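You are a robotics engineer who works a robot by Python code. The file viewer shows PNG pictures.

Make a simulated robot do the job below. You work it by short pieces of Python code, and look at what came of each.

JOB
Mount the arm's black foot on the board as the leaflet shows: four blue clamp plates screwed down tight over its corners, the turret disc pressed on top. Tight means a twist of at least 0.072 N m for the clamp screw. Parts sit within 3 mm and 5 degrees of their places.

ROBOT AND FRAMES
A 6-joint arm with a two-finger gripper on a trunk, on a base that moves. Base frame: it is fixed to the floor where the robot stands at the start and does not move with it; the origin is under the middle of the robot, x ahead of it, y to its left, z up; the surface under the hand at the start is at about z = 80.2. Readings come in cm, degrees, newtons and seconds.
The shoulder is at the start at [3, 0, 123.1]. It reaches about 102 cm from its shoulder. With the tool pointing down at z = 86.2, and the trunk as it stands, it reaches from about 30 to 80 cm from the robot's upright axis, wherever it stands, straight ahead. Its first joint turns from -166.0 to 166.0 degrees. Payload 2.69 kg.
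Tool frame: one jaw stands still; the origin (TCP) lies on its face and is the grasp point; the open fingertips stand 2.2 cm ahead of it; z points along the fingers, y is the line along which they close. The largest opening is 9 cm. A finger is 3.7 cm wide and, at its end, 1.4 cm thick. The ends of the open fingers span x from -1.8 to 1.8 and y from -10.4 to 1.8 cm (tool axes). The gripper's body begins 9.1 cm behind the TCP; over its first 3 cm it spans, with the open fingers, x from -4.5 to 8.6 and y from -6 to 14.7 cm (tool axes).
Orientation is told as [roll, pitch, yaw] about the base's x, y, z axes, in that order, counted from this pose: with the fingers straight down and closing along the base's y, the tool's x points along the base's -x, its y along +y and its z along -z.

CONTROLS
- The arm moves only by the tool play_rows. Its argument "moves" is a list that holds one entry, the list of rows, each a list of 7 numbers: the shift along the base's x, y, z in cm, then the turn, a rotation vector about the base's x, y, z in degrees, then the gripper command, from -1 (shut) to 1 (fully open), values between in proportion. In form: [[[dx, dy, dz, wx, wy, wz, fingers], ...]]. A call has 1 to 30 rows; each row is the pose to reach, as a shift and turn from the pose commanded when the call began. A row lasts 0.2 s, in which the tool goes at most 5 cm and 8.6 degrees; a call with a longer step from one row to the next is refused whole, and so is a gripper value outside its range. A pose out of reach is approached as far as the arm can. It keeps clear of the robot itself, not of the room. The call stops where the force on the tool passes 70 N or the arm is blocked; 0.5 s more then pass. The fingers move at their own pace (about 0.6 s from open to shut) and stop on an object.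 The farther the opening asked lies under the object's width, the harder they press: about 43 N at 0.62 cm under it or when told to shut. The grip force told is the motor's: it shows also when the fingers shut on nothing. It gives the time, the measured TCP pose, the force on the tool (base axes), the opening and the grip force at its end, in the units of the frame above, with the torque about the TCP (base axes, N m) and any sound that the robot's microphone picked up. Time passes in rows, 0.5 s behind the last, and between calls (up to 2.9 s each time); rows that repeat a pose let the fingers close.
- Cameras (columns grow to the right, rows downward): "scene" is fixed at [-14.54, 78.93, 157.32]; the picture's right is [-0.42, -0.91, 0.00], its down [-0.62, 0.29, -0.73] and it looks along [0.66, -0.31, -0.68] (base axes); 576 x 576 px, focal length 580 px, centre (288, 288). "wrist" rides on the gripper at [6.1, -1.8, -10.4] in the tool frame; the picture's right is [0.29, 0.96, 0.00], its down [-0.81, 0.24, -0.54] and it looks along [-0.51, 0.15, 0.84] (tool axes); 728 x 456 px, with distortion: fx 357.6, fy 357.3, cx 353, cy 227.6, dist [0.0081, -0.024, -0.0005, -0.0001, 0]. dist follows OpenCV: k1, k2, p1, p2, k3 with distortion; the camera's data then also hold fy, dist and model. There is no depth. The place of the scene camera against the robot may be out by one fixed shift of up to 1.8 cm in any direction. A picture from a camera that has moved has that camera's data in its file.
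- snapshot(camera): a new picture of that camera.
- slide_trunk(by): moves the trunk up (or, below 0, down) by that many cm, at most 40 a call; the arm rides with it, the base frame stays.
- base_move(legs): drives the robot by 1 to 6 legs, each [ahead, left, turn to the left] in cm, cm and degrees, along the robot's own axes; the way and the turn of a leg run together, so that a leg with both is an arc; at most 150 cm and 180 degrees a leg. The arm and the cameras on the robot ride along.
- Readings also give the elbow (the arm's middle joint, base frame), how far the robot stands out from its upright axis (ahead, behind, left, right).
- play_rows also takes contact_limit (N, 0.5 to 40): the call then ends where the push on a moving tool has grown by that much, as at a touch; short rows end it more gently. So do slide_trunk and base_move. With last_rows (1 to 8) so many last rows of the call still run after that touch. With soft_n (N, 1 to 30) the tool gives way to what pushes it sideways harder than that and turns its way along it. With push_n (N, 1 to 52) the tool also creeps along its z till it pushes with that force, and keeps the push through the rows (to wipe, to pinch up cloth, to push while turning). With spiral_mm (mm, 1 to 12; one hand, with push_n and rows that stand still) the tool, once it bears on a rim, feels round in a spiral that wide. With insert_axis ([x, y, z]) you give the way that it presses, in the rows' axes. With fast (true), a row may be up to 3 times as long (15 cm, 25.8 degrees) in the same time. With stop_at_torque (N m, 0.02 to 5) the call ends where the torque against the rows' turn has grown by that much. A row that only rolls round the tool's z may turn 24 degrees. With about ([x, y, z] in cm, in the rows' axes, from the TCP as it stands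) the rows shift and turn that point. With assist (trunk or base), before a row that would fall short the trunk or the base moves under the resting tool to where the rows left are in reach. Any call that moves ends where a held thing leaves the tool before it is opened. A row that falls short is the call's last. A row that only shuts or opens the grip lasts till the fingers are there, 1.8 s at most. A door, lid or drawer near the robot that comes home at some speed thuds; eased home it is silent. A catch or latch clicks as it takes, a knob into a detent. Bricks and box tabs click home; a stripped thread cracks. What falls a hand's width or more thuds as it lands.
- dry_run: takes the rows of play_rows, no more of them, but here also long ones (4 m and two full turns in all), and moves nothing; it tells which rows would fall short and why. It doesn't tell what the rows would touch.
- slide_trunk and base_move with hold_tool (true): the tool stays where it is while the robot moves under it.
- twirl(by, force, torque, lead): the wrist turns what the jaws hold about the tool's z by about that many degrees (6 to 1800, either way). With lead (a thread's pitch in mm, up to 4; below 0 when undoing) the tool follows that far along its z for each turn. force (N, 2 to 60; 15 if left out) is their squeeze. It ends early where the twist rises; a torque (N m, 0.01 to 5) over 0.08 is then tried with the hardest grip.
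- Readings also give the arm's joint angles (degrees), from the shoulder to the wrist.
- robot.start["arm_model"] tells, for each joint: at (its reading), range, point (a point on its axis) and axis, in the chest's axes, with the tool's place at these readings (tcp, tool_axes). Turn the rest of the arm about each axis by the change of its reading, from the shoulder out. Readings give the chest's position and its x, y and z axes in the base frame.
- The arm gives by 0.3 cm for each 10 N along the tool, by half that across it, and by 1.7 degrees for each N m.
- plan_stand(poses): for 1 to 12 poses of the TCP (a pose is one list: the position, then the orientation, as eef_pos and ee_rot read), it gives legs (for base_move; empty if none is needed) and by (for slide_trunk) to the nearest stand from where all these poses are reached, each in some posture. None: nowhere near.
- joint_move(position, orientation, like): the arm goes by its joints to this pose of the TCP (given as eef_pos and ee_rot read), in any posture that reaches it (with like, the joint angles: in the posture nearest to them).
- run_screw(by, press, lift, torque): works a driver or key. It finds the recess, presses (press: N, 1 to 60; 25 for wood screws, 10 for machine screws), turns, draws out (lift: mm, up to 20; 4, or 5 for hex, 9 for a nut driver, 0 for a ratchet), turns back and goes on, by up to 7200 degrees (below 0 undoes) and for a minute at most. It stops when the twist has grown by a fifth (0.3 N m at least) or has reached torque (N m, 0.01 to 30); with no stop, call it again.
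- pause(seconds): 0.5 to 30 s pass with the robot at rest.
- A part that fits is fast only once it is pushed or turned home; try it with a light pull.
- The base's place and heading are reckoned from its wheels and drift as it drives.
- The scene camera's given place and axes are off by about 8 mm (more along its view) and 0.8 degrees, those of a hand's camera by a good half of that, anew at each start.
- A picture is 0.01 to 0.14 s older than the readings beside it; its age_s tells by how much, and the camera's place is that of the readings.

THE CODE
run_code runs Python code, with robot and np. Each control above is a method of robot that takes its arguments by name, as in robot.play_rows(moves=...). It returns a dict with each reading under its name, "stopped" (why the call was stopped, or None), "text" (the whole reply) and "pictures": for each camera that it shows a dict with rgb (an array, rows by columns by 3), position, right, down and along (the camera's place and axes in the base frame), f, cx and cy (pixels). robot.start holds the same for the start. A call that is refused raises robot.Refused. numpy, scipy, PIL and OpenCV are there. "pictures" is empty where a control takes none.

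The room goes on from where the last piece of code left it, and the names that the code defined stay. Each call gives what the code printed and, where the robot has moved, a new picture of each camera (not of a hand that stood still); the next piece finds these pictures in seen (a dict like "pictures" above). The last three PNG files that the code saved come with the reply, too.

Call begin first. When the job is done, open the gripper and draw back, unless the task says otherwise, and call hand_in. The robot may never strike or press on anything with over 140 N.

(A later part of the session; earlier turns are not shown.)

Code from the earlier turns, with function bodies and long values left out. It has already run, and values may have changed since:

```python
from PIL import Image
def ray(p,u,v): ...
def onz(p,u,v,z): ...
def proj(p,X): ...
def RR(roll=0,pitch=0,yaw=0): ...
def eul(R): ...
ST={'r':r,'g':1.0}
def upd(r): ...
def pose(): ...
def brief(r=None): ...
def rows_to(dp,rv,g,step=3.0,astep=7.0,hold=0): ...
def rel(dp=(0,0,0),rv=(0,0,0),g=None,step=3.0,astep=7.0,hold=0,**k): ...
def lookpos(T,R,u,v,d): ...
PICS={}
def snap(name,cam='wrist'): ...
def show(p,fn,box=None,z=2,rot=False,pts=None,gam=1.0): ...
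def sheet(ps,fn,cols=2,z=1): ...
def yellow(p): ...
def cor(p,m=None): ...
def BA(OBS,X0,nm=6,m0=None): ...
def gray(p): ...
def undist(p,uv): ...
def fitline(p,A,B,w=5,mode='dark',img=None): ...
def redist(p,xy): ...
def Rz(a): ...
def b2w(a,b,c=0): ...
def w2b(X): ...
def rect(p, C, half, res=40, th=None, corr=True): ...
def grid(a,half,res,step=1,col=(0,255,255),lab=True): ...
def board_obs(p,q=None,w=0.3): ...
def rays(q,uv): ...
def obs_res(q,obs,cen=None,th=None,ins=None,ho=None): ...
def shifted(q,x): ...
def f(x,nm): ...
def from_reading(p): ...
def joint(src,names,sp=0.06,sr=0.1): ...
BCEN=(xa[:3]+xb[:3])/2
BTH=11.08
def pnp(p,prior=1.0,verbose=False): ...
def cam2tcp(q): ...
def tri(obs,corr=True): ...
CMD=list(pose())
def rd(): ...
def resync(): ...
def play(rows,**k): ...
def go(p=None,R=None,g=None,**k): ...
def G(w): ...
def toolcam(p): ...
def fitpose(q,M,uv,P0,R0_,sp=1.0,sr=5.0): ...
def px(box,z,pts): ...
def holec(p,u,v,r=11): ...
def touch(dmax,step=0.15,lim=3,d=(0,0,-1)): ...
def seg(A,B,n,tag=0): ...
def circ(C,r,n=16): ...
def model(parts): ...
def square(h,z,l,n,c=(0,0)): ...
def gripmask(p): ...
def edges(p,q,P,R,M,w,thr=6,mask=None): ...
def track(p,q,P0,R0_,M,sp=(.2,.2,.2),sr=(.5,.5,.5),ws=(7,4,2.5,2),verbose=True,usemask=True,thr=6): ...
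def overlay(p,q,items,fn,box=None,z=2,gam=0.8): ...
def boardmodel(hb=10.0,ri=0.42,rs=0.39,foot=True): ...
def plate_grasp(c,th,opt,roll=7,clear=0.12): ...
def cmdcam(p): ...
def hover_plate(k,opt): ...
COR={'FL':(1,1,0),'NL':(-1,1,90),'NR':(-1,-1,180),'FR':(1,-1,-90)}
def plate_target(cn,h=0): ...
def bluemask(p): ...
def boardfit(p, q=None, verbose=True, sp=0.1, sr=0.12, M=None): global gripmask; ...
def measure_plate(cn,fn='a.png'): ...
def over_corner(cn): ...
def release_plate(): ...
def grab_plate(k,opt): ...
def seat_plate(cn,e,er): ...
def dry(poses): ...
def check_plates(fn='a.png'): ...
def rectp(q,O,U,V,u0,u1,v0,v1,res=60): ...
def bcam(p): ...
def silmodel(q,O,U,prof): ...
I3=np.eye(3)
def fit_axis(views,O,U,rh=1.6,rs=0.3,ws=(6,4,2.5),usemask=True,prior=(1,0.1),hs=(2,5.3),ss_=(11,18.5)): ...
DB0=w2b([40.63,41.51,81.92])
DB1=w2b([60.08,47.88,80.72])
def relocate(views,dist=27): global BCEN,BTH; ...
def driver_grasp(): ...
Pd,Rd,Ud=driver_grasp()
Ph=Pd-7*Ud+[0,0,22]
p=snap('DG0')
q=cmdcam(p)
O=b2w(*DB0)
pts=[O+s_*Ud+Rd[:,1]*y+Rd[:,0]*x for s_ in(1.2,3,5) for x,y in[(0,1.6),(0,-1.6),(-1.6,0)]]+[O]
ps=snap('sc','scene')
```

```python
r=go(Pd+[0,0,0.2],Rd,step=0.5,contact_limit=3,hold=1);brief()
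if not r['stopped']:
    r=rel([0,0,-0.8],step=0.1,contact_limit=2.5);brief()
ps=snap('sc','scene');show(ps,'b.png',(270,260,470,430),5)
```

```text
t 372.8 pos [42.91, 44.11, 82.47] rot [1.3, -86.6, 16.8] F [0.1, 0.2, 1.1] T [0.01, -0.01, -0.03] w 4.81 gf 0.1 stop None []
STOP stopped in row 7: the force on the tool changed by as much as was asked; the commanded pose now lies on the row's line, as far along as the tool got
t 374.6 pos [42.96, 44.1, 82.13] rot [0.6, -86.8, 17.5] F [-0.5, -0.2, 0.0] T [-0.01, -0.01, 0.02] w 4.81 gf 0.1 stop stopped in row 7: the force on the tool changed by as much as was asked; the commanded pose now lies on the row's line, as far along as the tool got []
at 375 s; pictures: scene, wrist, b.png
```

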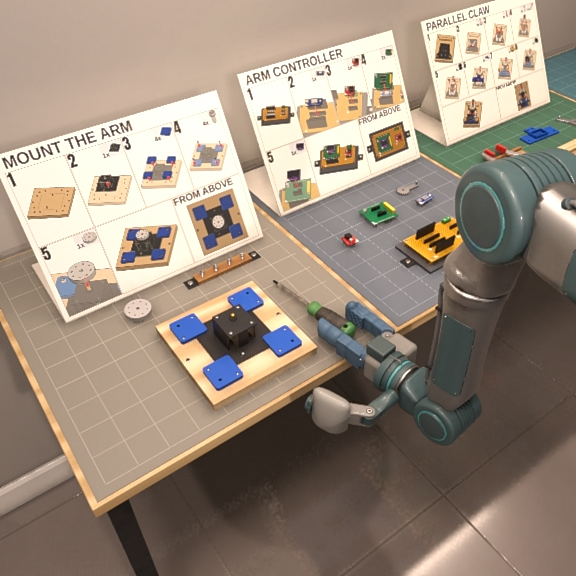

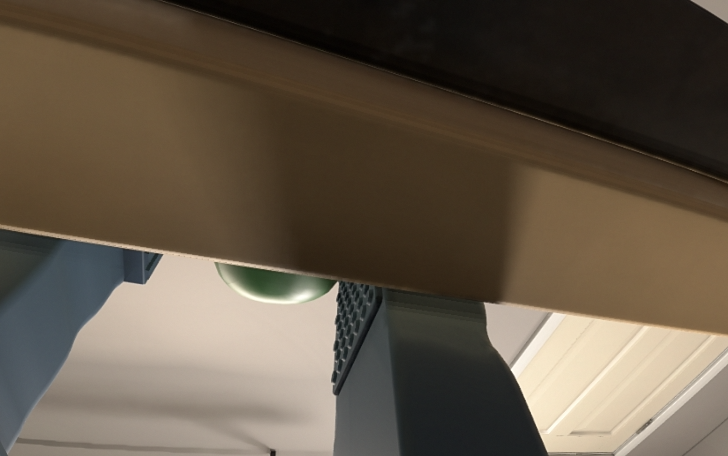

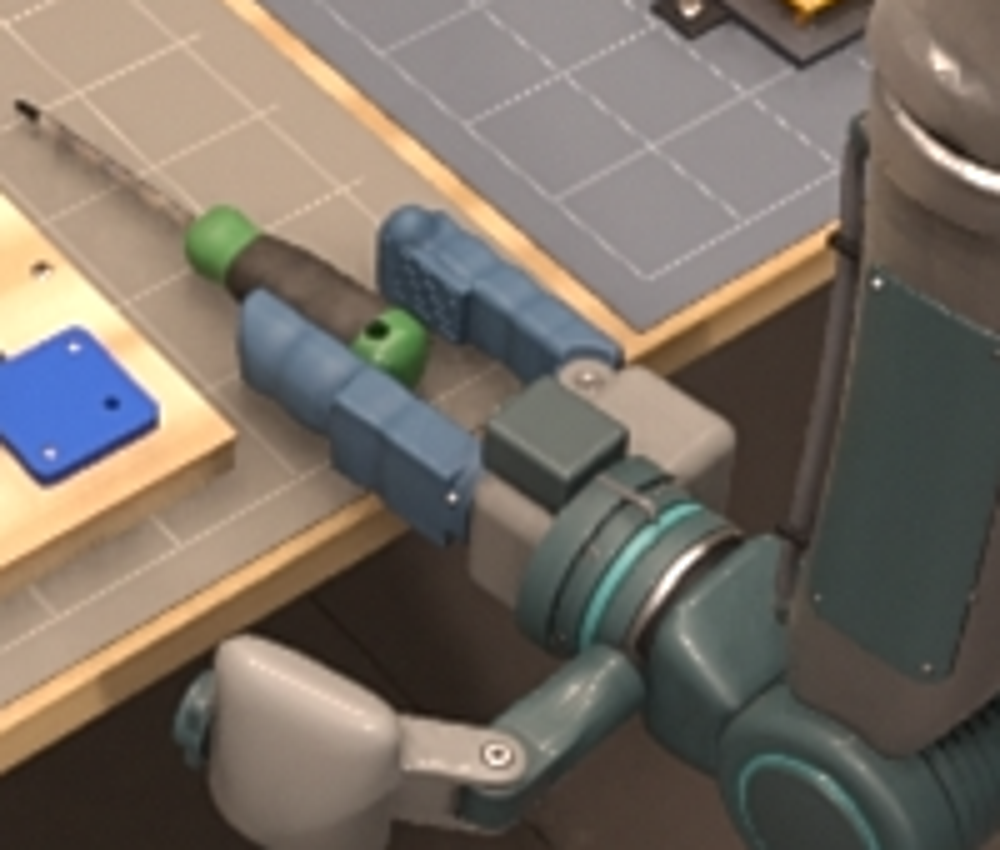

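```python
rel(-Rd[:,1]*0.2+[0,0,0.08],g=G(3.9),hold=2);brief()
rel(g=G(3.4),hold=2);brief()
rel(g=G(3.0),hold=2);brief()
rel(g=-1,hold=3);brief()
GRASP_D=(w2b(rd()[0]),Rz(BTH).T@rd()[1]);print(GRASP_D)
r=rel([0,0,2]-0.5*Ud,step=0.4);brief()
ps=snap('sc','scene');show(ps,'b.png',(270,260,470,430),5)
if not r['stopped']:
    rel([0,0,12]-2*Ud,step=1.5,hold=1);brief()
p=snap('DG1');show(p,'a.png',gam=0.7)
```

```text
t 375.3 pos [42.8, 43.98, 82.26] rot [-4.9, -87.0, 23.1] F [-1.0, -0.4, -1.0] T [-0.02, 0.0, -0.01] w 3.9 gf 0.1 stop None [('mean force', [-0.12, 0.24, -0.62])]
t 376.3 pos [42.82, 43.97, 82.27] rot [-3.7, -86.9, 21.9] F [0.3, -0.4, 0.3] T [0.01, -0.02, -0.01] w 3.39 gf 0.0 stop None [('mean force', [-0.15, -0.1, 0.08])]
t 377.3 pos [42.85, 43.96, 82.27] rot [-1.1, -86.8, 19.3] F [-0.1, 0.8, -0.4] T [0.01, 0.07, 0.01] w 3.24 gf 20.1 stop None [('mean force', [-0.07, -0.14, 0.02])]
t 378.5 pos [42.78, 43.96, 82.29] rot [-1.0, -86.9, 19.2] F [-0.1, -0.3, 0.9] T [0.0, -0.05, 0.01] w 3.22 gf 41.6 stop None [('mean force', [-0.01, -0.22, 0.64])]
(array([ -8.664, -14.389,   0.405]), array([[-0.054, -0.124,  0.991],
       [-0.008,  0.992,  0.123],
       [-0.999, -0.001, -0.054]]))
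t 380.0 pos [42.38, 43.67, 84.13] rot [-3.9, -86.7, 22.2] F [0.2, 0.6, -1.5] T [-0.03, 0.06, -0.01] w 3.22 gf 41.6 stop None []
t 382.3 pos [40.62, 43.11, 96.36] rot [-3.4, -86.7, 21.6] F [0.1, -0.4, -0.8] T [0.02, 0.03, 0.0] w 3.22 gf 41.6 stop None []
at 382 s; pictures: scene, wrist, b.png, a.png
```

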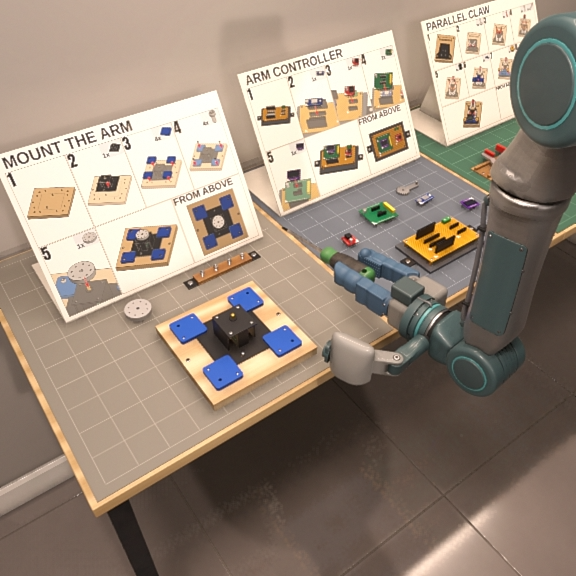

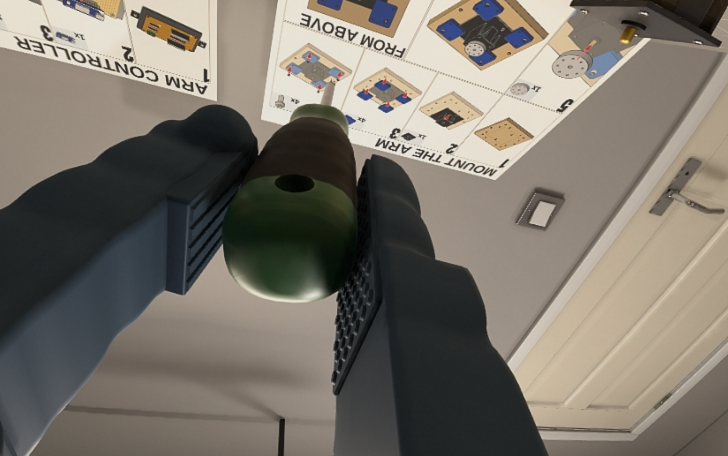

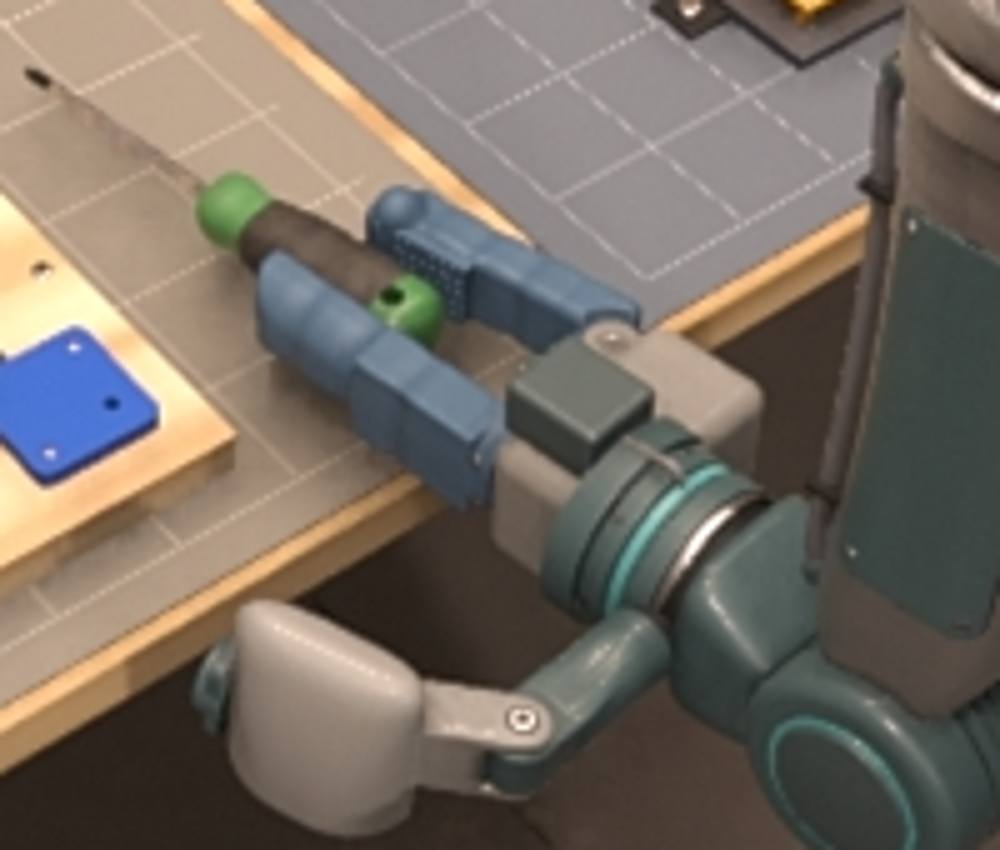

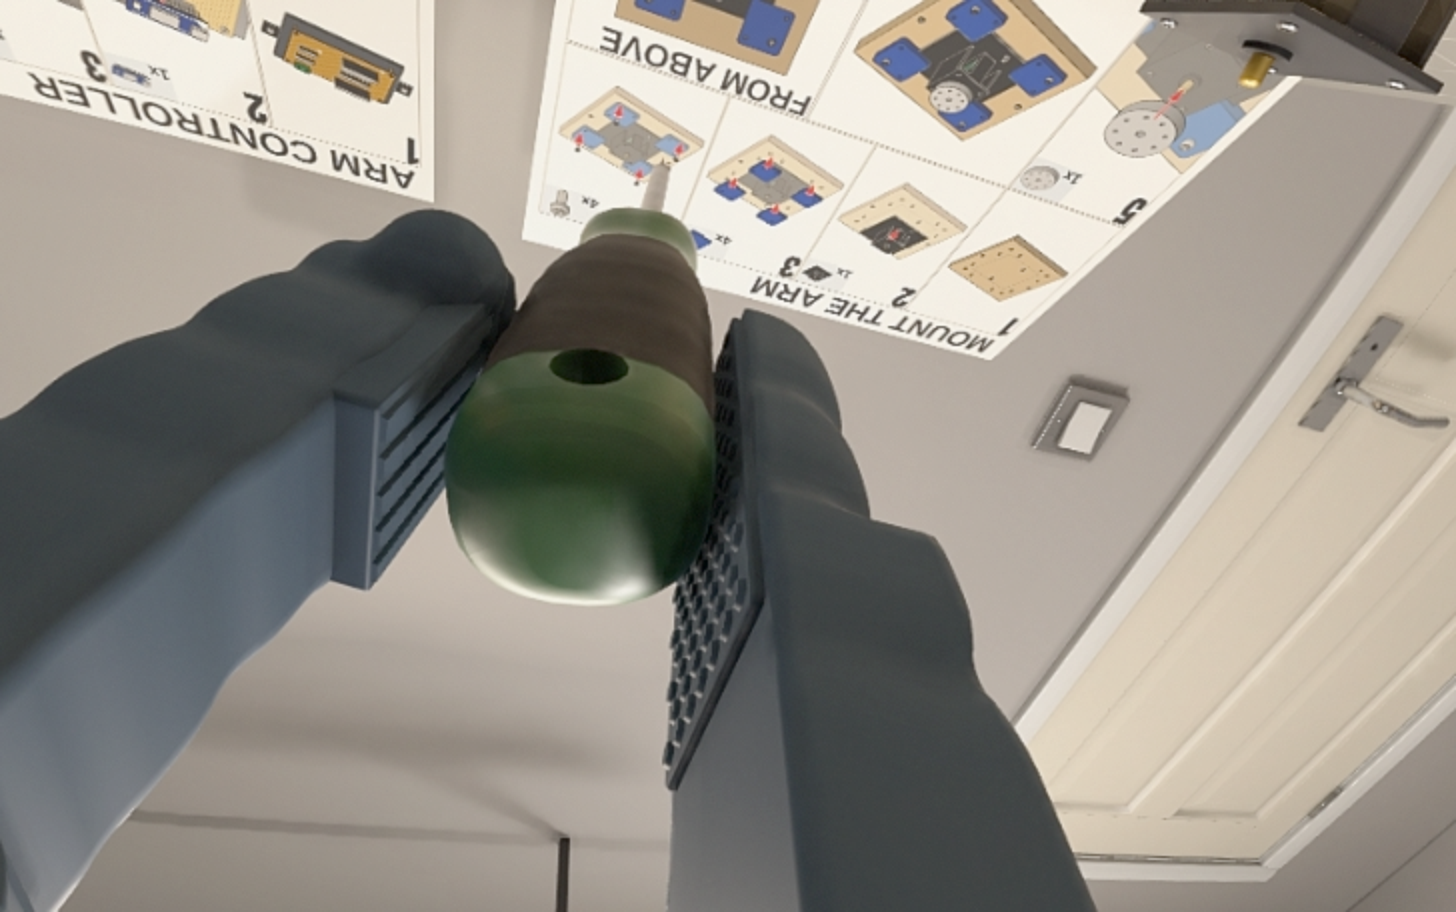

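```python
rel([0,0,14],step=2);brief()
r=upd(robot.joint_move(position=[36,48,116],orientation=[0,0,11],like=[2,35,0,90,0,55,-2]));resync();print(r['text'])
r=upd(robot.base_move(legs=[[22,0,0]]));resync();print(r['text'])
p=snap('DG2');show(p,'a.png',(200,40,440,320),3.5,gam=0.7)
```

```text
t 384.2 pos [40.54, 42.98, 110.26] rot [-3.4, -86.7, 21.6] F [0.7, -0.4, -0.5] T [0.0, 0.05, 0.01] w 3.22 gf 41.8 stop None []
Traceback (most recent call last):
  File "code59", line 3, in <module>
    r=upd(robot.joint_move(position=[36,48,116],orientation=[0,0,11],like=[2,35,0,90,0,55,-2]));resync();print(r['text'])
          ~~~~~~~~~~~~~~~~^^^^^^^^^^^^^^^^^^^^^^^^^^^^^^^^^^^^^^^^^^^^^^^^^^^^^^^^^^^^^^^^^^^^
Refused: it found no way there; nothing moved
at 384 s; pictures: scene, wrist
```

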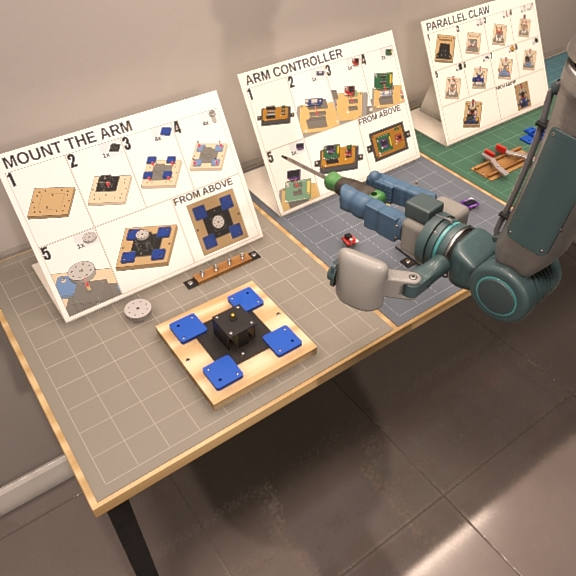

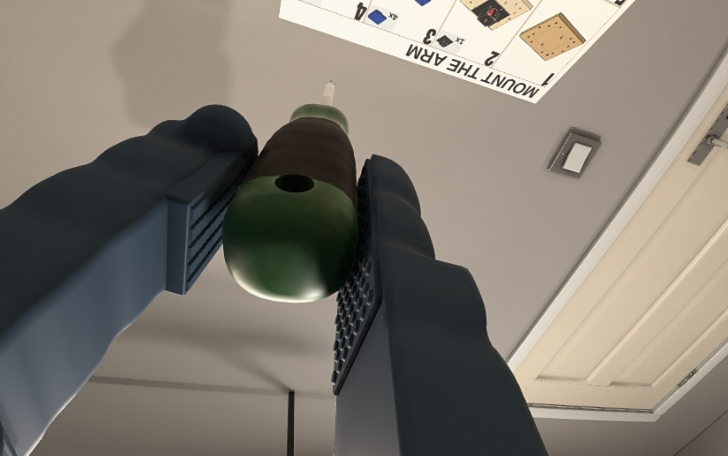

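```python
go([40,43,114],RR(0,-62,3.5),astep=5);brief();print(ST['r']['joint angles'])
r=upd(robot.joint_move(position=[40,43,114],orientation=[0,-18,3.5],like=[7,30,0,105,0,25,0]));resync();brief();print(r['joint angles'])
go([36,48,114],RR(0,0,11),astep=5);brief();print(ST['r']['joint angles'])
r=upd(robot.base_move(legs=[[22,0,0]]));resync();print(r['text'])
p=snap('DG2');show(p,'a.png',(200,40,440,320),3.5,gam=0.7)
```

```text
t 385.8 pos [40.09, 43.19, 114.09] rot [-0.8, -62.1, 4.0] F [-0.3, 0.1, -0.2] T [0.0, 0.05, -0.04] w 3.22 gf 41.5 stop None []
[7.5, 26.1, 0.0, 129.4, 0.3, -37.8, -0.5]
t 388.0 pos [39.98, 42.97, 114.03] rot [-0.1, -18.1, 3.4] F [-0.3, 0.1, -0.2] T [-0.01, 0.0, 0.03] w 3.22 gf 41.7 stop None []
[7.7, 27.6, 0.0, 101.1, 0.0, 32.9, -0.3]
t 389.4 pos [36.02, 48.02, 114.09] rot [0.4, 0.1, 10.8] F [-0.2, -0.3, -1.1] T [0.02, -0.02, 0.01] w 3.22 gf 41.3 stop None []
[2.7, 31.6, 0.0, 92.1, 0.3, 56.2, -2.9]
time_s: 391.5
eef_pos: [57.42, 51.93, 113.99]
ee_rot: [0.3, 0.2, 10.6]
wrist_force: [0.1, -0.3, -1.4]
ft_torque: [0.03, 0.01, 0.0]
grip_width: 3.22
grip_force: 41.5
joint angles: [2.6, 31.6, 0.0, 92.1, 0.3, 56.2, -2.8]
elbow: [23.96, 47.1, 155.47]
trunk travel left (down, up): [-30.0, 24.0]
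robot x, y, heading: [-3.53, 42.9, 10.8]
stands out: [66.4, 27.0, 27.0, 27.0]
chest position: [-2.98, 43.24, 123.05]
chest axes: [[0.9831, 0.1833, -0.0037], [-0.1833, 0.9831, 0.0001], [0.0037, 0.0006, 1.0]]
at 391 s; pictures: scene, wrist, a.png
```

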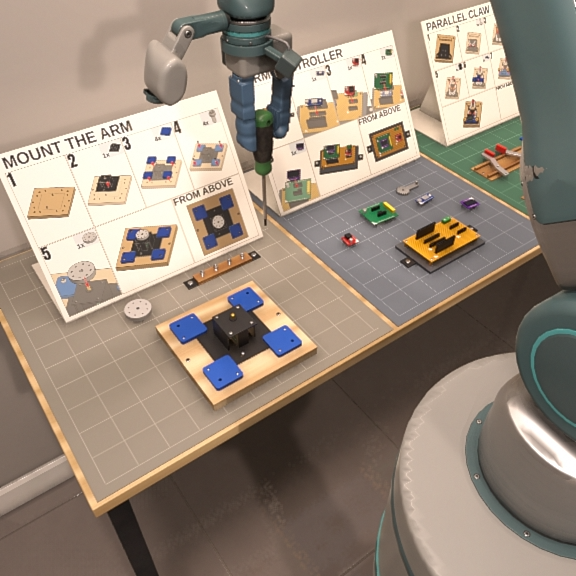

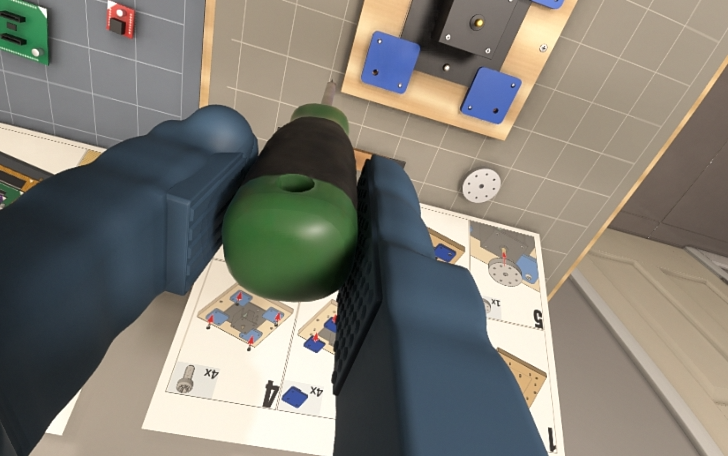

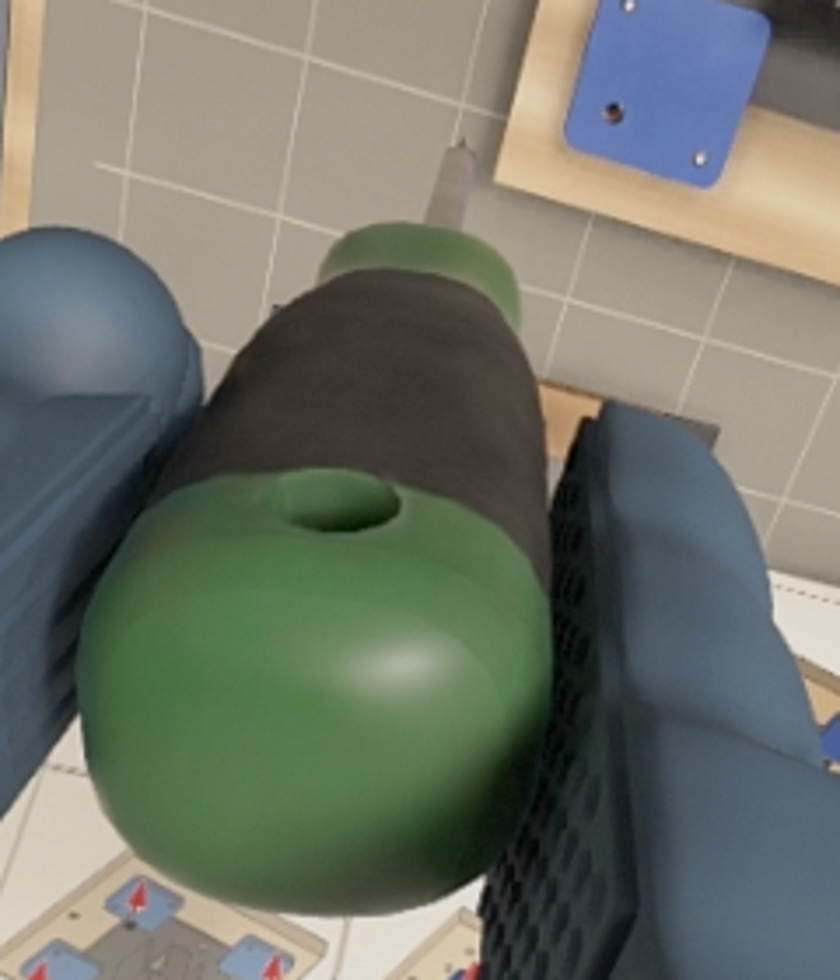

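```python
from PIL import ImageDraw
mi=Image.new('L',(728,456));ImageDraw.Draw(mi).polygon([(0,190),(140,125),(185,108),(215,97),(250,112),(262,135),(286,115),(292,98),(316,96),(320,70),(344,70),(344,102),(356,118),(362,150),(395,152),(420,190),(442,255),(475,262),(495,335),(555,456),(325,456),(325,308),(260,304),(222,265),(190,300),(110,320),(0,456)],fill=1)
DMASK=np.array(mi)>0
gripmask_color=gripmask
gripmask=lambda p:DMASK
POFF={'FL':(0.032,-0.04),'NL':(-0.039,0.032),'NR':(-0.036,0.039),'FR':(-0.038,-0.037)}
def fullmodel(holes=True):
    parts=square(9.99,0,9.7,40)+[circ((0,9*b,0.02),0.42) for b in(1,-1)]
    for cn,(a,b,t) in COR.items():
        c=(5.8*a+POFF[cn][0],5.8*b+POFF[cn][1])
        parts+=square(2.5,0.81,1.9,10,c)
        parts+=[circ((c[0]+1.7*a,c[1]-1.7*b,0.81),.23,8),circ((c[0]-1.7*a,c[1]+1.7*b,0.81),.23,8)]
    return model(parts)
MF=fullmodel()
def relocate(views):
    global BCEN,BTH
    out=[]
    for P,R in views:
        go(P,R,hold=1);p=snap('loc');q=cmdcam(p)
        Pb,Rb=track(p,q,BCEN,Rz(BTH),MF,sp=(.6,.6,.15),sr=(.15,.15,1),ws=(10,6,3,2))
        out.append([*Pb,np.degrees(np.arctan2(Rb[1,0],Rb[0,0]))]);print(np.array(out[-1]))
        overlay(p,q,[(Pb,Rb,MF)],'a.png')
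    o=np.mean(out,0);BCEN=o[:3];BTH=o[3];print(BCEN,BTH)
relocate([([51,48,108],RR(0,0,11)),([48,72,106],RR(0,0,11)),([56,66,107],RR(0,0,-40)),([44,50,107],RR(0,0,20))])
go([56,40,107],RR(0,0,11));go([56,40,99],RR(0,0,11),step=1.5)
r=touch(2.5,step=0.12,lim=2.5);r=upd(robot.pause(seconds=0.5));brief()
T=toolcam(p)
```

```text
track n 322 med 0.12 d [ 0.192  0.035 -0.024 -0.063  0.095 -0.057] sig [0.005 0.008 0.021 0.089 0.077 0.036]
[48.693 59.82  81.861 11.047]
track n 136 med 0.11 d [0.087 0.037 0.025 0.092 0.042 0.071] sig [0.011 0.011 0.035 0.119 0.129 0.057]
[48.589 59.802 81.91  11.175]
track n 150 med 0.11 d [ 0.053  0.115  0.095 -0.008  0.049 -0.186] sig [0.006 0.008 0.023 0.124 0.123 0.044]
[48.541 59.871 81.98  10.918]
resync [ 0.29 -0.3  -0.08]
track n 230 med 0.17 d [ 0.126 -0.049 -0.039 -0.078  0.007  0.129] sig [0.006 0.013 0.031 0.113 0.109 0.045]
[48.644 59.725 81.846 11.233]
[48.617 59.805 81.899] 11.093456813575047
resync [-0.28  0.32  0.01]
STOP stopped in row 14: the force on the tool changed by as much as was asked; the commanded pose now lies on the row's line, as far along as the tool got
t 408.6 pos [56.18, 39.92, 97.71] rot [0.4, 0.0, 11.0] F [0.1, -0.1, -1.0] T [0.0, -0.05, 0.01] w 3.22 gf 41.4 stop None [('mean force', [0.25, -0.18, -1.24])]
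at 409 s; pictures: scene, wrist, a.png
```

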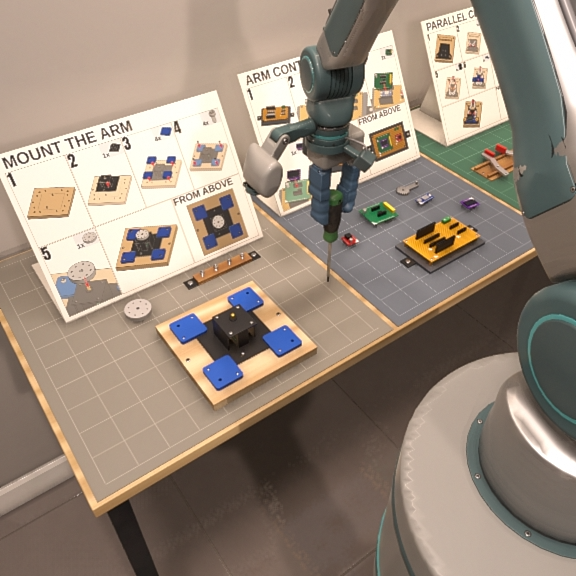

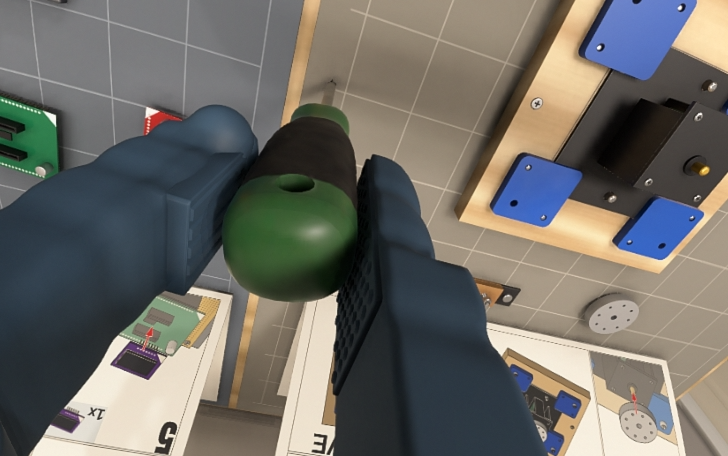

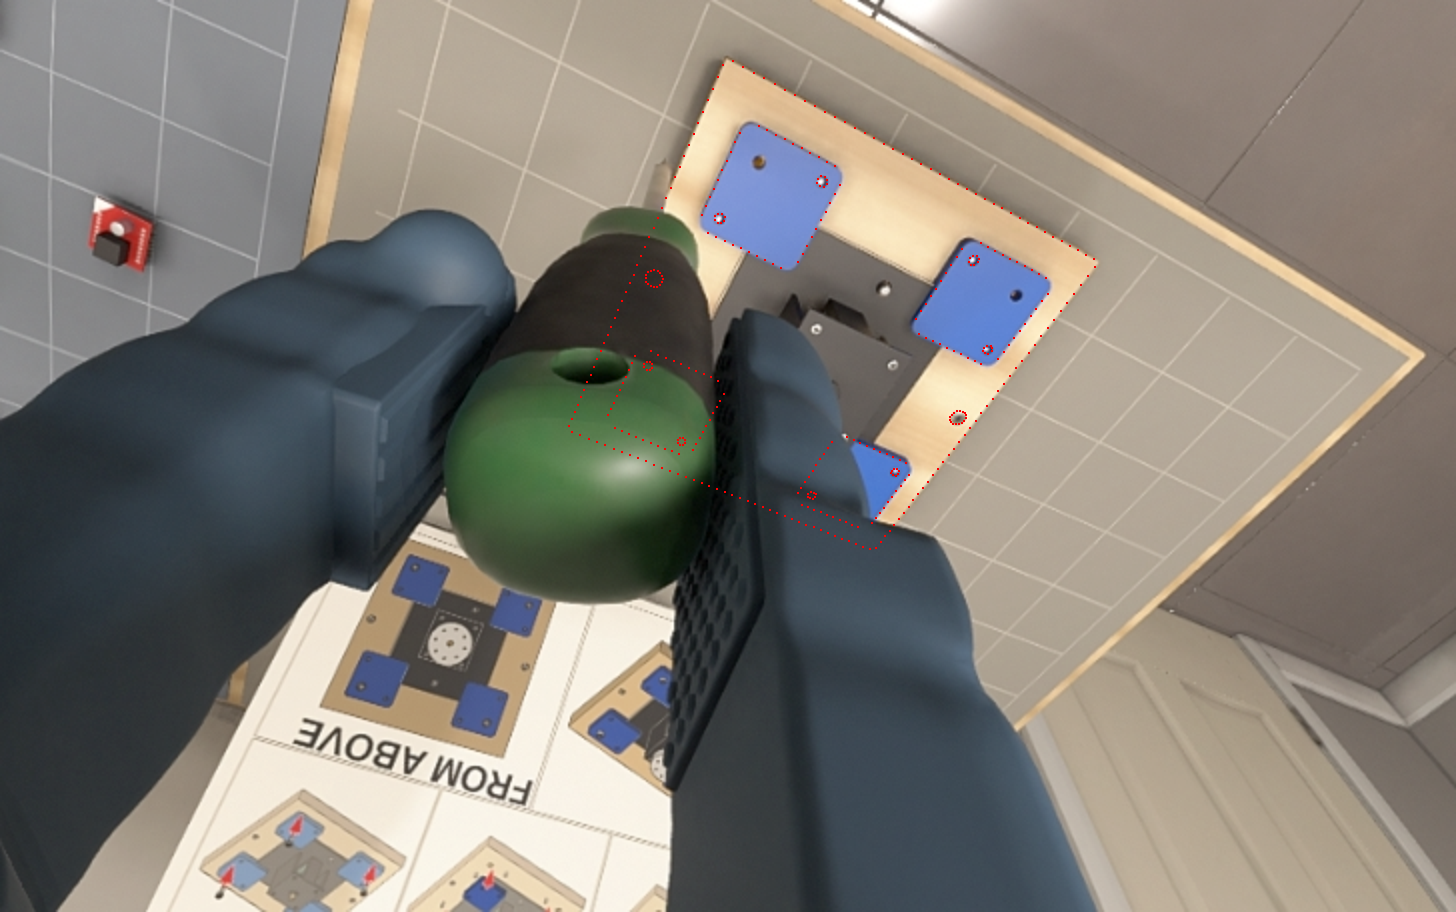

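```python
rel([0,0,10],step=2)
go([44,52,106],RR(0,0,11),hold=1)
p=snap('DG3');T=toolcam(p)
print(T['position'])
for uv in[(331.7,79.5),(331.2,82.5)]:print(onz(T,*uv,17.4),onz(T,*uv,15.9))
pts=[[0.5,-1.6,z] for z in(17.4,15.9,12)]
ims=[show(PICS[n],None,(312,66,352,110),16,pts=proj(T,pts),gam=0.8) for n in('DG3','DG2')]
sheet(ims,'a.png')
```

```text
[ 5.565 -1.535 -9.073]
[ 0.645 -1.727 17.4  ] [ 0.924 -1.716 15.9  ]
[ 0.445 -1.71  17.4  ] [ 0.735 -1.7   15.9  ]
at 412 s; pictures: scene, wrist, a.png
```

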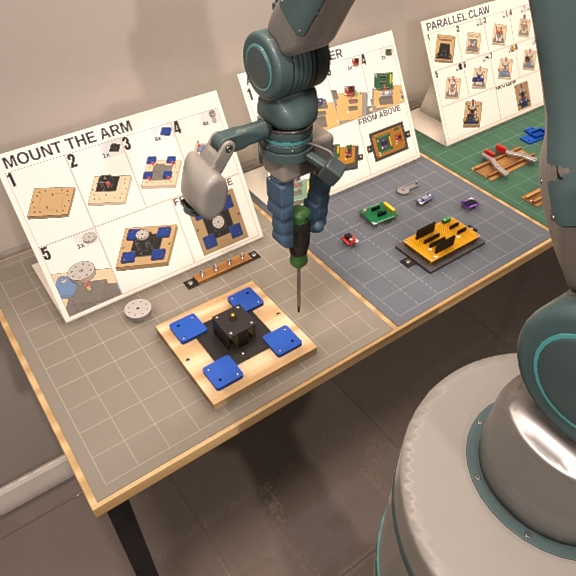

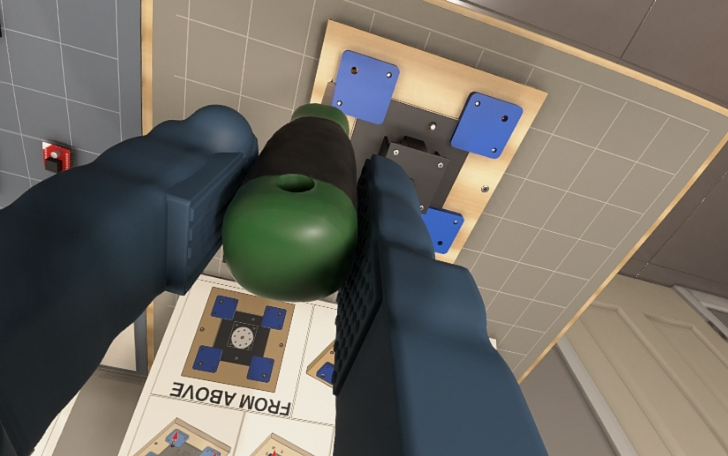

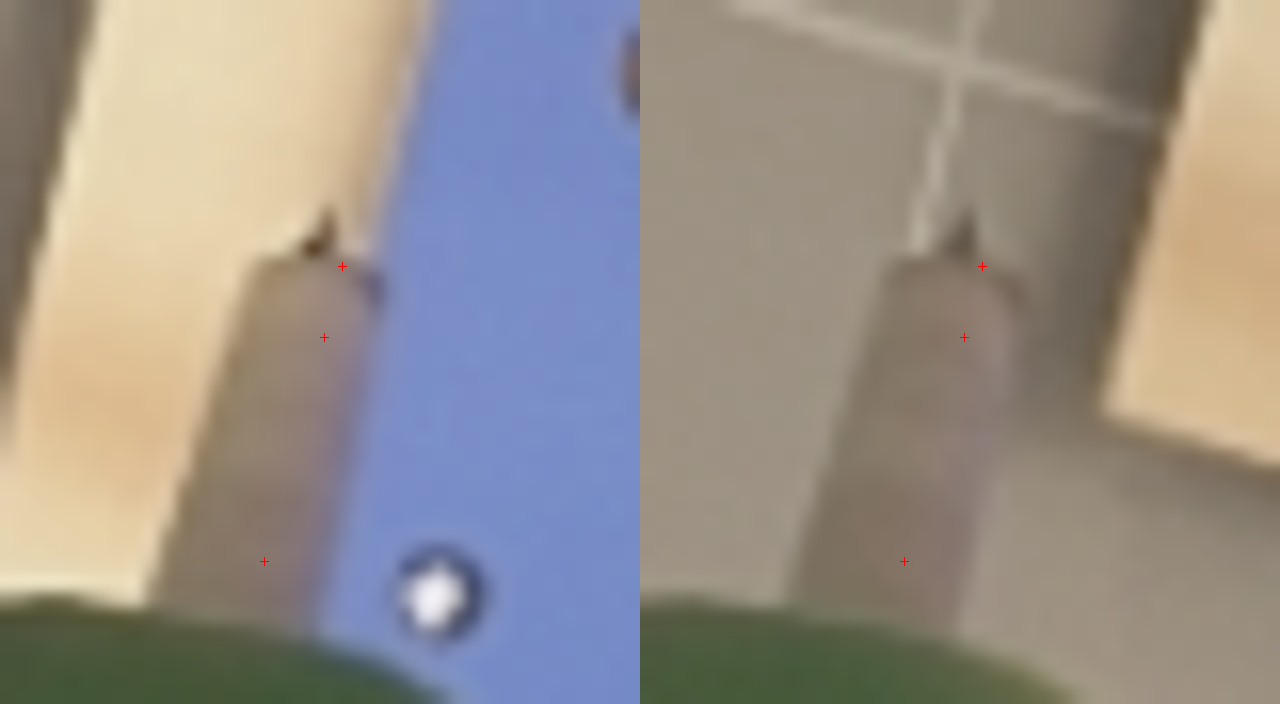

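```python
TIP=np.array([0.51,-1.70,17.4])
def tipgo(X,R=None,**k):
    R=CMD[1] if R is None else R
    return go(np.array(X)-R@TIP,R,**k)
def tipnow(): P,R=rd();return P+R@TIP
SCB=[np.array([17.6,-3.53-3*i,0.1]) for i in range(4)]
Rv=RR(0,0,BTH)
tipgo(b2w(19.0,-5,9),Rv)
tipgo(b2w(19.0,-5,1.3),Rv,step=1,contact_limit=3,hold=1);brief()
p=snap('R0');q=cmdcam(p);Pb,Rb=track(p,q,BCEN,Rz(BTH),MF,sp=(.15,)*3,sr=(.15,)*3,ws=(5,3,2))
MH=model([circ((0,0,-0.2),0.42,20)])
items=[(Pb,Rb,MF)]
for c in SCB:
    Ph,_=track(p,q,Pb+Rb@c,Rb,MH,sp=(.2,.2,.001),sr=(.01,)*3,ws=(4,3,2));print(Rb.T@(Ph-Pb));items.append((Ph,Rb,MH))
overlay(p,q,items,'a.png',(190,10,410,130),6)
```

```text
t 417.8 pos [68.41, 60.35, 100.8] rot [0.0, 0.1, 10.9] F [-0.6, -0.5, -1.3] T [0.0, -0.04, 0.0] w 3.22 gf 41.0 stop None []
track n 8 med 0.10 d [ 0.082 -0.097  0.216  0.011  0.067 -0.061] sig [0.034 0.047 0.043 0.148 0.143 0.133]
track n 20 med 0.31 d [-0.079  0.189 -0.    -0.     0.    -0.   ] sig [0.014 0.015 0.001 0.01  0.01  0.01 ]
[17.521 -3.341  0.1  ]
track n 20 med 0.33 d [-0.07   0.175 -0.     0.     0.     0.   ] sig [0.014 0.015 0.001 0.01  0.01  0.01 ]
[17.53  -6.355  0.1  ]
track n 20 med 0.27 d [-0.068  0.18  -0.     0.     0.     0.   ] sig [0.013 0.013 0.001 0.01  0.01  0.01 ]
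[17.532 -9.35   0.1  ]
track n 20 med 0.35 d [-0.064  0.175 -0.     0.     0.     0.   ] sig [0.014 0.014 0.001 0.01  0.01  0.01 ]
[ 17.536 -12.355   0.1  ]
at 418 s; pictures: scene, wrist, a.png
```

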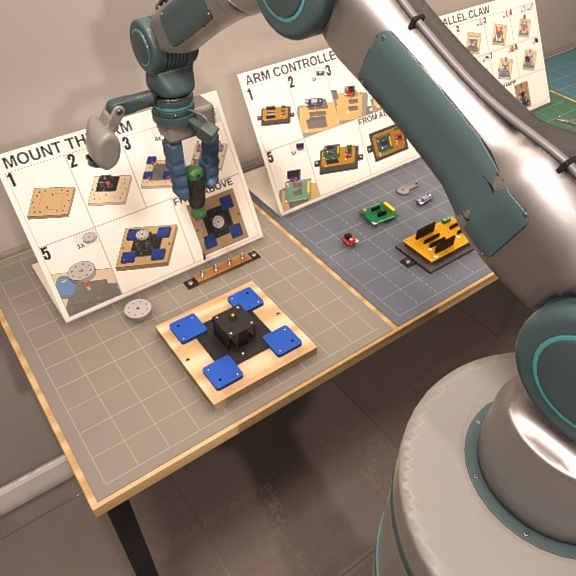

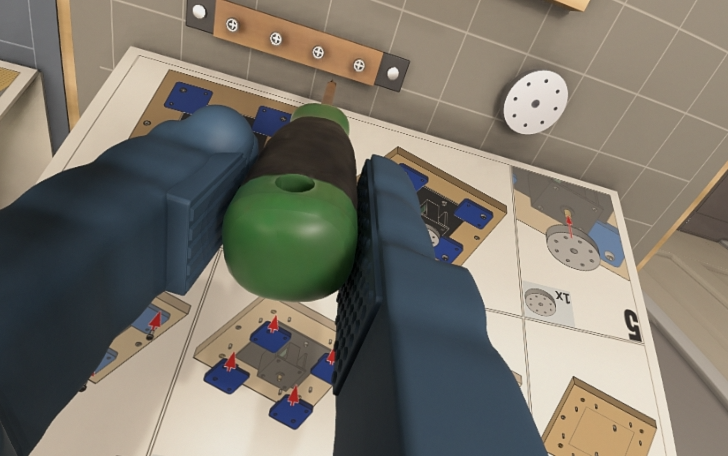

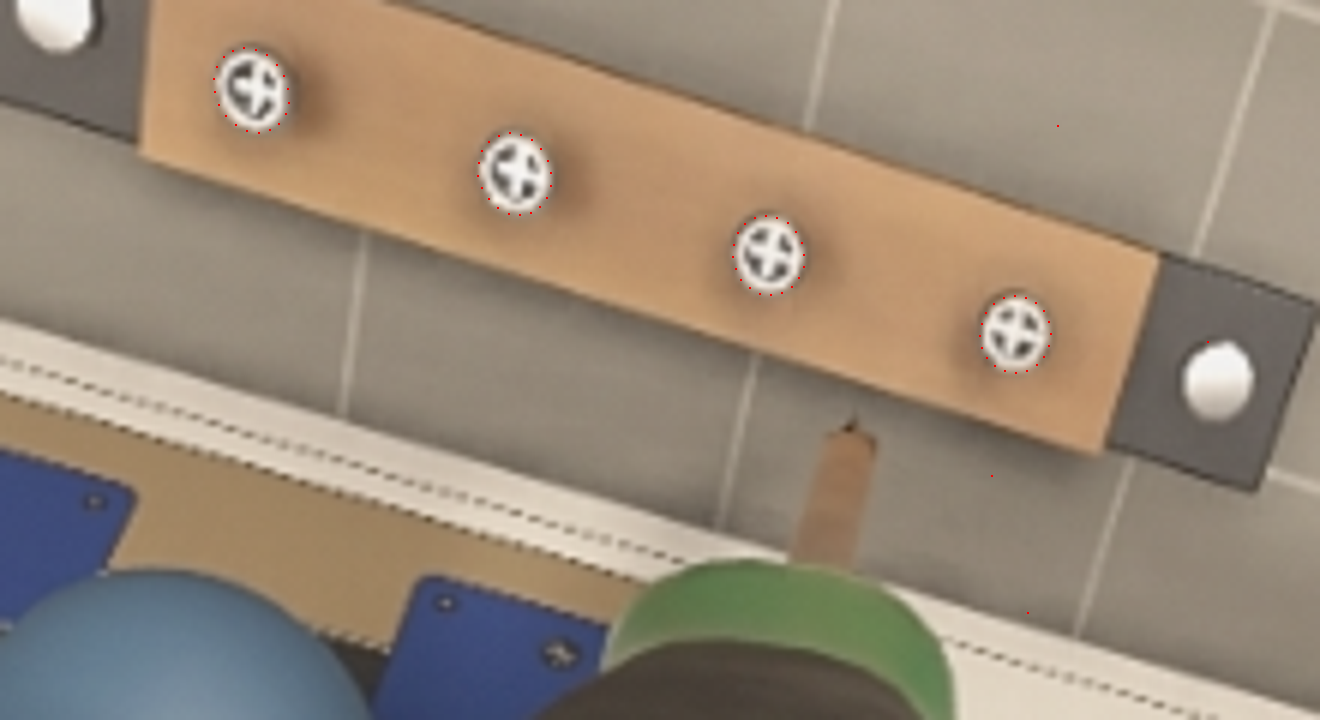

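```python
RACK=np.array([17.58,-7.9,-0.9])
def rackmodel(present):
    parts=[seg((1.2*s_,-5.8,0),(1.2*s_,5.8,0),30) for s_ in(1,-1)]+[seg((-1,6*s_,0),(1,6*s_,0),8) for s_ in(1,-1)]
    parts+=[circ((0,4.5-3*i,0.85),0.4,16) for i in present]
    return model(parts)
PRESENT=[0,1,2,3]
def see_rack(i,fn='a.png',verbose=True):
    p=snap('r');q=cmdcam(p);M=rackmodel(PRESENT)
    Pk,Rk=track(p,q,b2w(*RACK),Rz(BTH),M,sp=(.2,.2,.06),sr=(.1,.1,.3),ws=(5,3,2),verbose=verbose)
    Pt,Rt=cam2tcp(q);e=Rk.T@(Pt+Rt@TIP-Pk)-np.array([0,4.5-3*i,1.1])
    c=proj(q,Pt+Rt@TIP)[0]
    overlay(p,q,[(Pk,Rk,M),(Pt+Rt@TIP,I3,model([circ((0,0,0),0.01,2)]))],fn,(c[0]-130,c[1]-60,c[0]+70,c[1]+40),6)
    print('tip-screw',e);return e
def servo(meas,h,tol=0.05,n=5):
    e=meas()
    for k in range(n):
        if np.linalg.norm(e[:2])<tol and abs(e[2]-h)<0.15:break
        gk=1.0 if np.linalg.norm(e[:2])>0.2 else 0.7
        rel(Rz(BTH)@np.array([-gk*e[0],-gk*e[1],h-e[2]]),step=0.5,hold=1);e=meas()
    return e
e=servo(lambda:see_rack(0),0.5);brief()
r=touch(1.2,step=0.08,lim=2.5);brief();e=see_rack(0,'b.png')
```

```text
track n 131 med 0.20 d [ 0.026 -0.075  0.004  0.018  0.053  0.049] sig [0.005 0.007 0.032 0.097 0.098 0.069]
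tip-screw [ 1.354 -1.56   1.199]
track n 119 med 0.18 d [-0.007 -0.106  0.03   0.025  0.055  0.069] sig [0.007 0.009 0.033 0.096 0.099 0.075]
tip-screw [0.043 0.072 0.428]
track n 119 med 0.19 d [-0.059 -0.097  0.032  0.024  0.056  0.054] sig [0.007 0.009 0.033 0.096 0.099 0.075]
tip-screw [ 0.051 -0.017  0.489]
track n 119 med 0.20 d [-0.038 -0.098  0.013  0.034  0.055  0.04 ] sig [0.007 0.009 0.033 0.096 0.099 0.075]
tip-screw [-0.029  0.028  0.527]
t 420.1 pos [66.71, 61.63, 99.97] rot [0.0, 0.1, 10.9] F [0.2, -0.3, -0.1] T [0.03, -0.04, 0.0] w 3.22 gf 41.2 stop None []
STOP stopped in row 10: the force on the tool changed by as much as was asked; the commanded pose now lies on the row's line, as far along as the tool got
t 422.6 pos [66.7, 61.56, 99.46] rot [0.0, 0.1, 10.9] F [-0.2, -0.4, 0.9] T [0.0, 0.01, 0.0] w 3.22 gf 40.8 stop stopped in row 10: the force on the tool changed by as much as was asked; the commanded pose now lies on the row's line, as far along as the tool got []
track n 119 med 0.20 d [-0.036 -0.112  0.033  0.033  0.058  0.03 ] sig [0.007 0.009 0.033 0.096 0.099 0.075]
tip-screw [-0.036  0.006 -0.1  ]
at 423 s; pictures: scene, wrist, a.png, b.png
```

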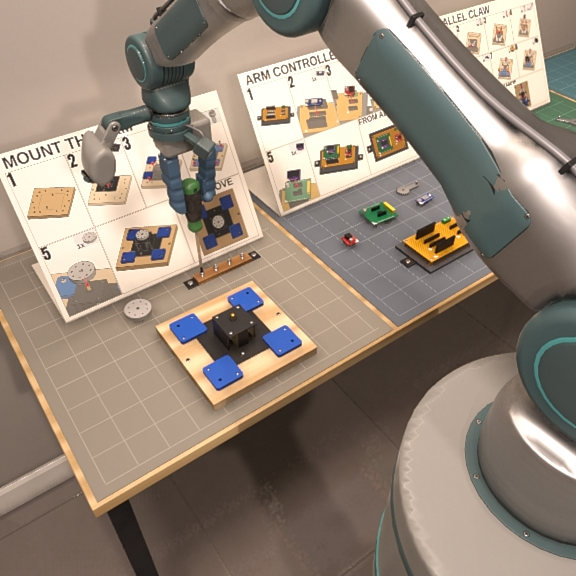

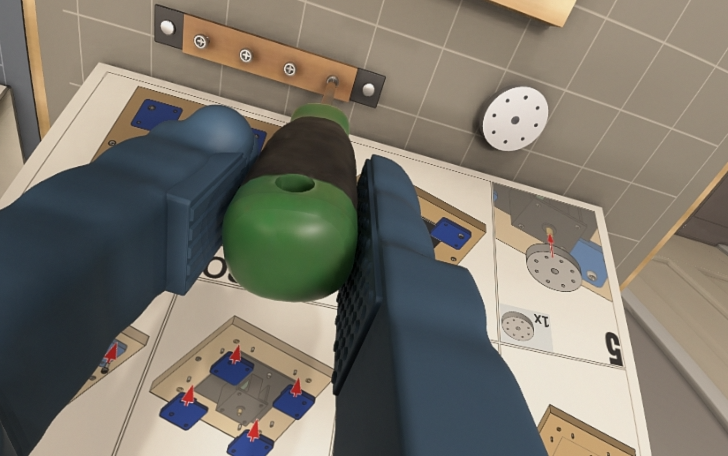

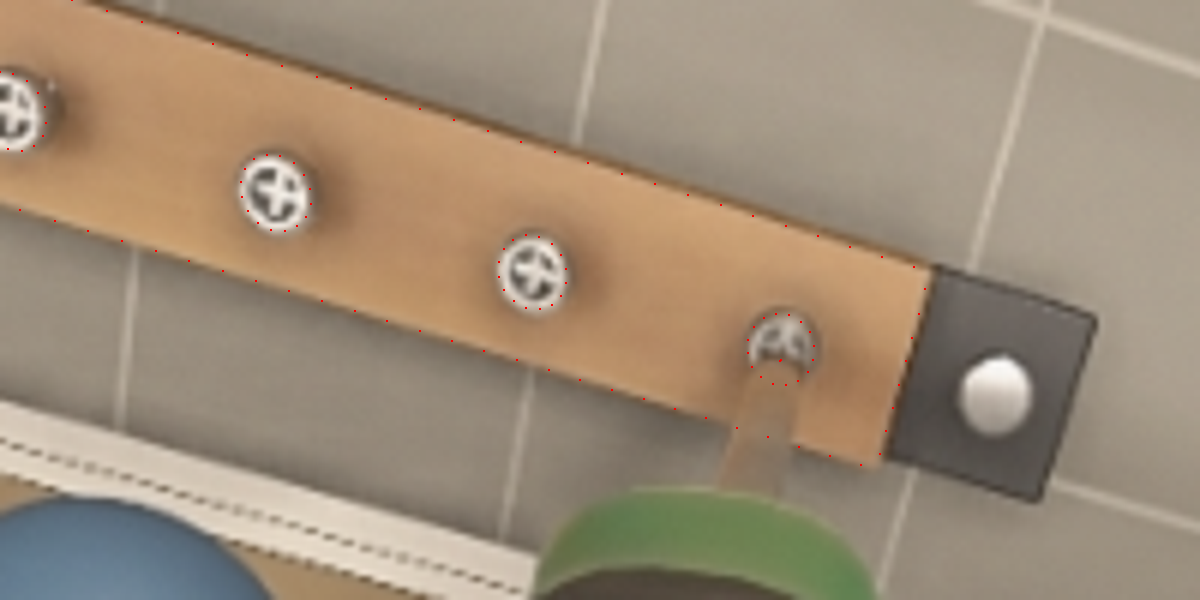

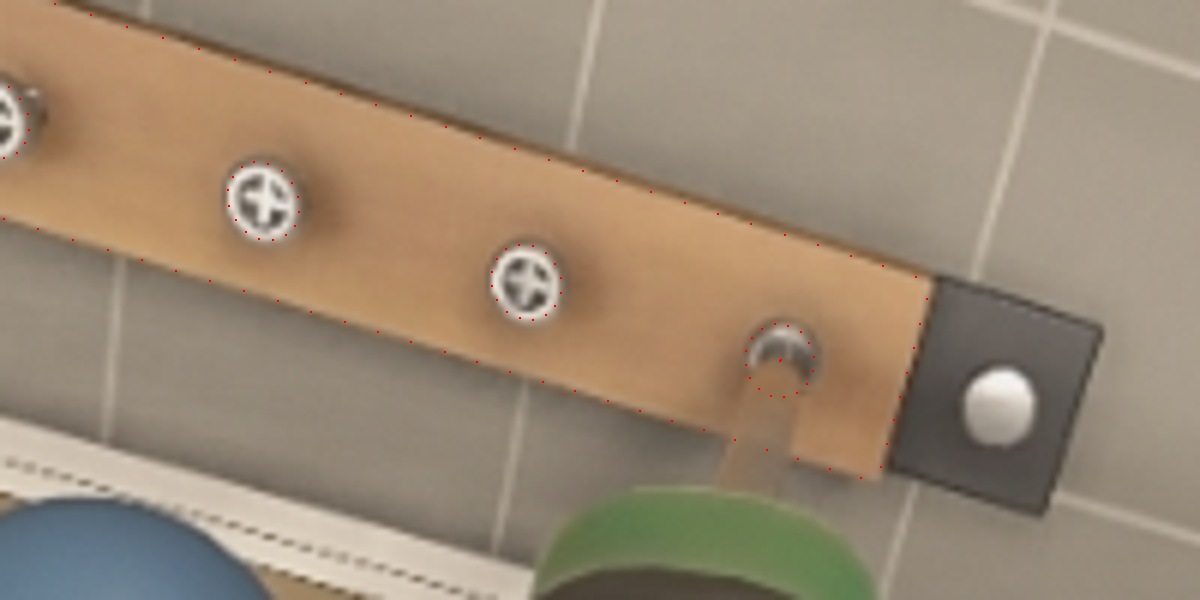

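```python
def scn(X,fn=None,h=22,z=10):
    ps=snap('sc','scene');c=proj(ps,np.array(X)+SOFF)[0];return show(ps,fn,(c[0]-h,c[1]-h,c[0]+h,c[1]+h),z,gam=0.9)
SOFF=np.array([2.65,-0.96,0])
X=b2w(17.58,-3.4,0.1)
i0=scn(X,z=14)
r=play([[0,0,0,0,0,0,-1]]*6,push_n=5);brief();e=see_rack(0,None,False)
rel([0,0,0.45],step=0.1,hold=1);brief();e=see_rack(0,'b.png',False)
i1=scn(X,z=14);sheet([i0,i1],'a.png')
```

```text
t 424.0 pos [66.69, 61.57, 99.43] rot [-0.1, 0.1, 10.9] F [-0.3, -0.4, 3.3] T [-0.07, 0.04, -0.01] w 3.22 gf 40.9 stop None [('mean force', [-0.16, 0.08, 3.22])]
tip-screw [-0.031 -0.005 -0.125]
resync [-0.07 -0.06 -0.45]
t 425.3 pos [66.62, 61.51, 99.43] rot [0.0, 0.1, 10.9] F [0.1, 0.6, -0.5] T [-0.03, 0.01, -0.03] w 3.22 gf 40.6 stop None []
tip-screw [-0.119 -0.054 -0.009]
at 425 s; pictures: scene, wrist, b.png, a.png
```

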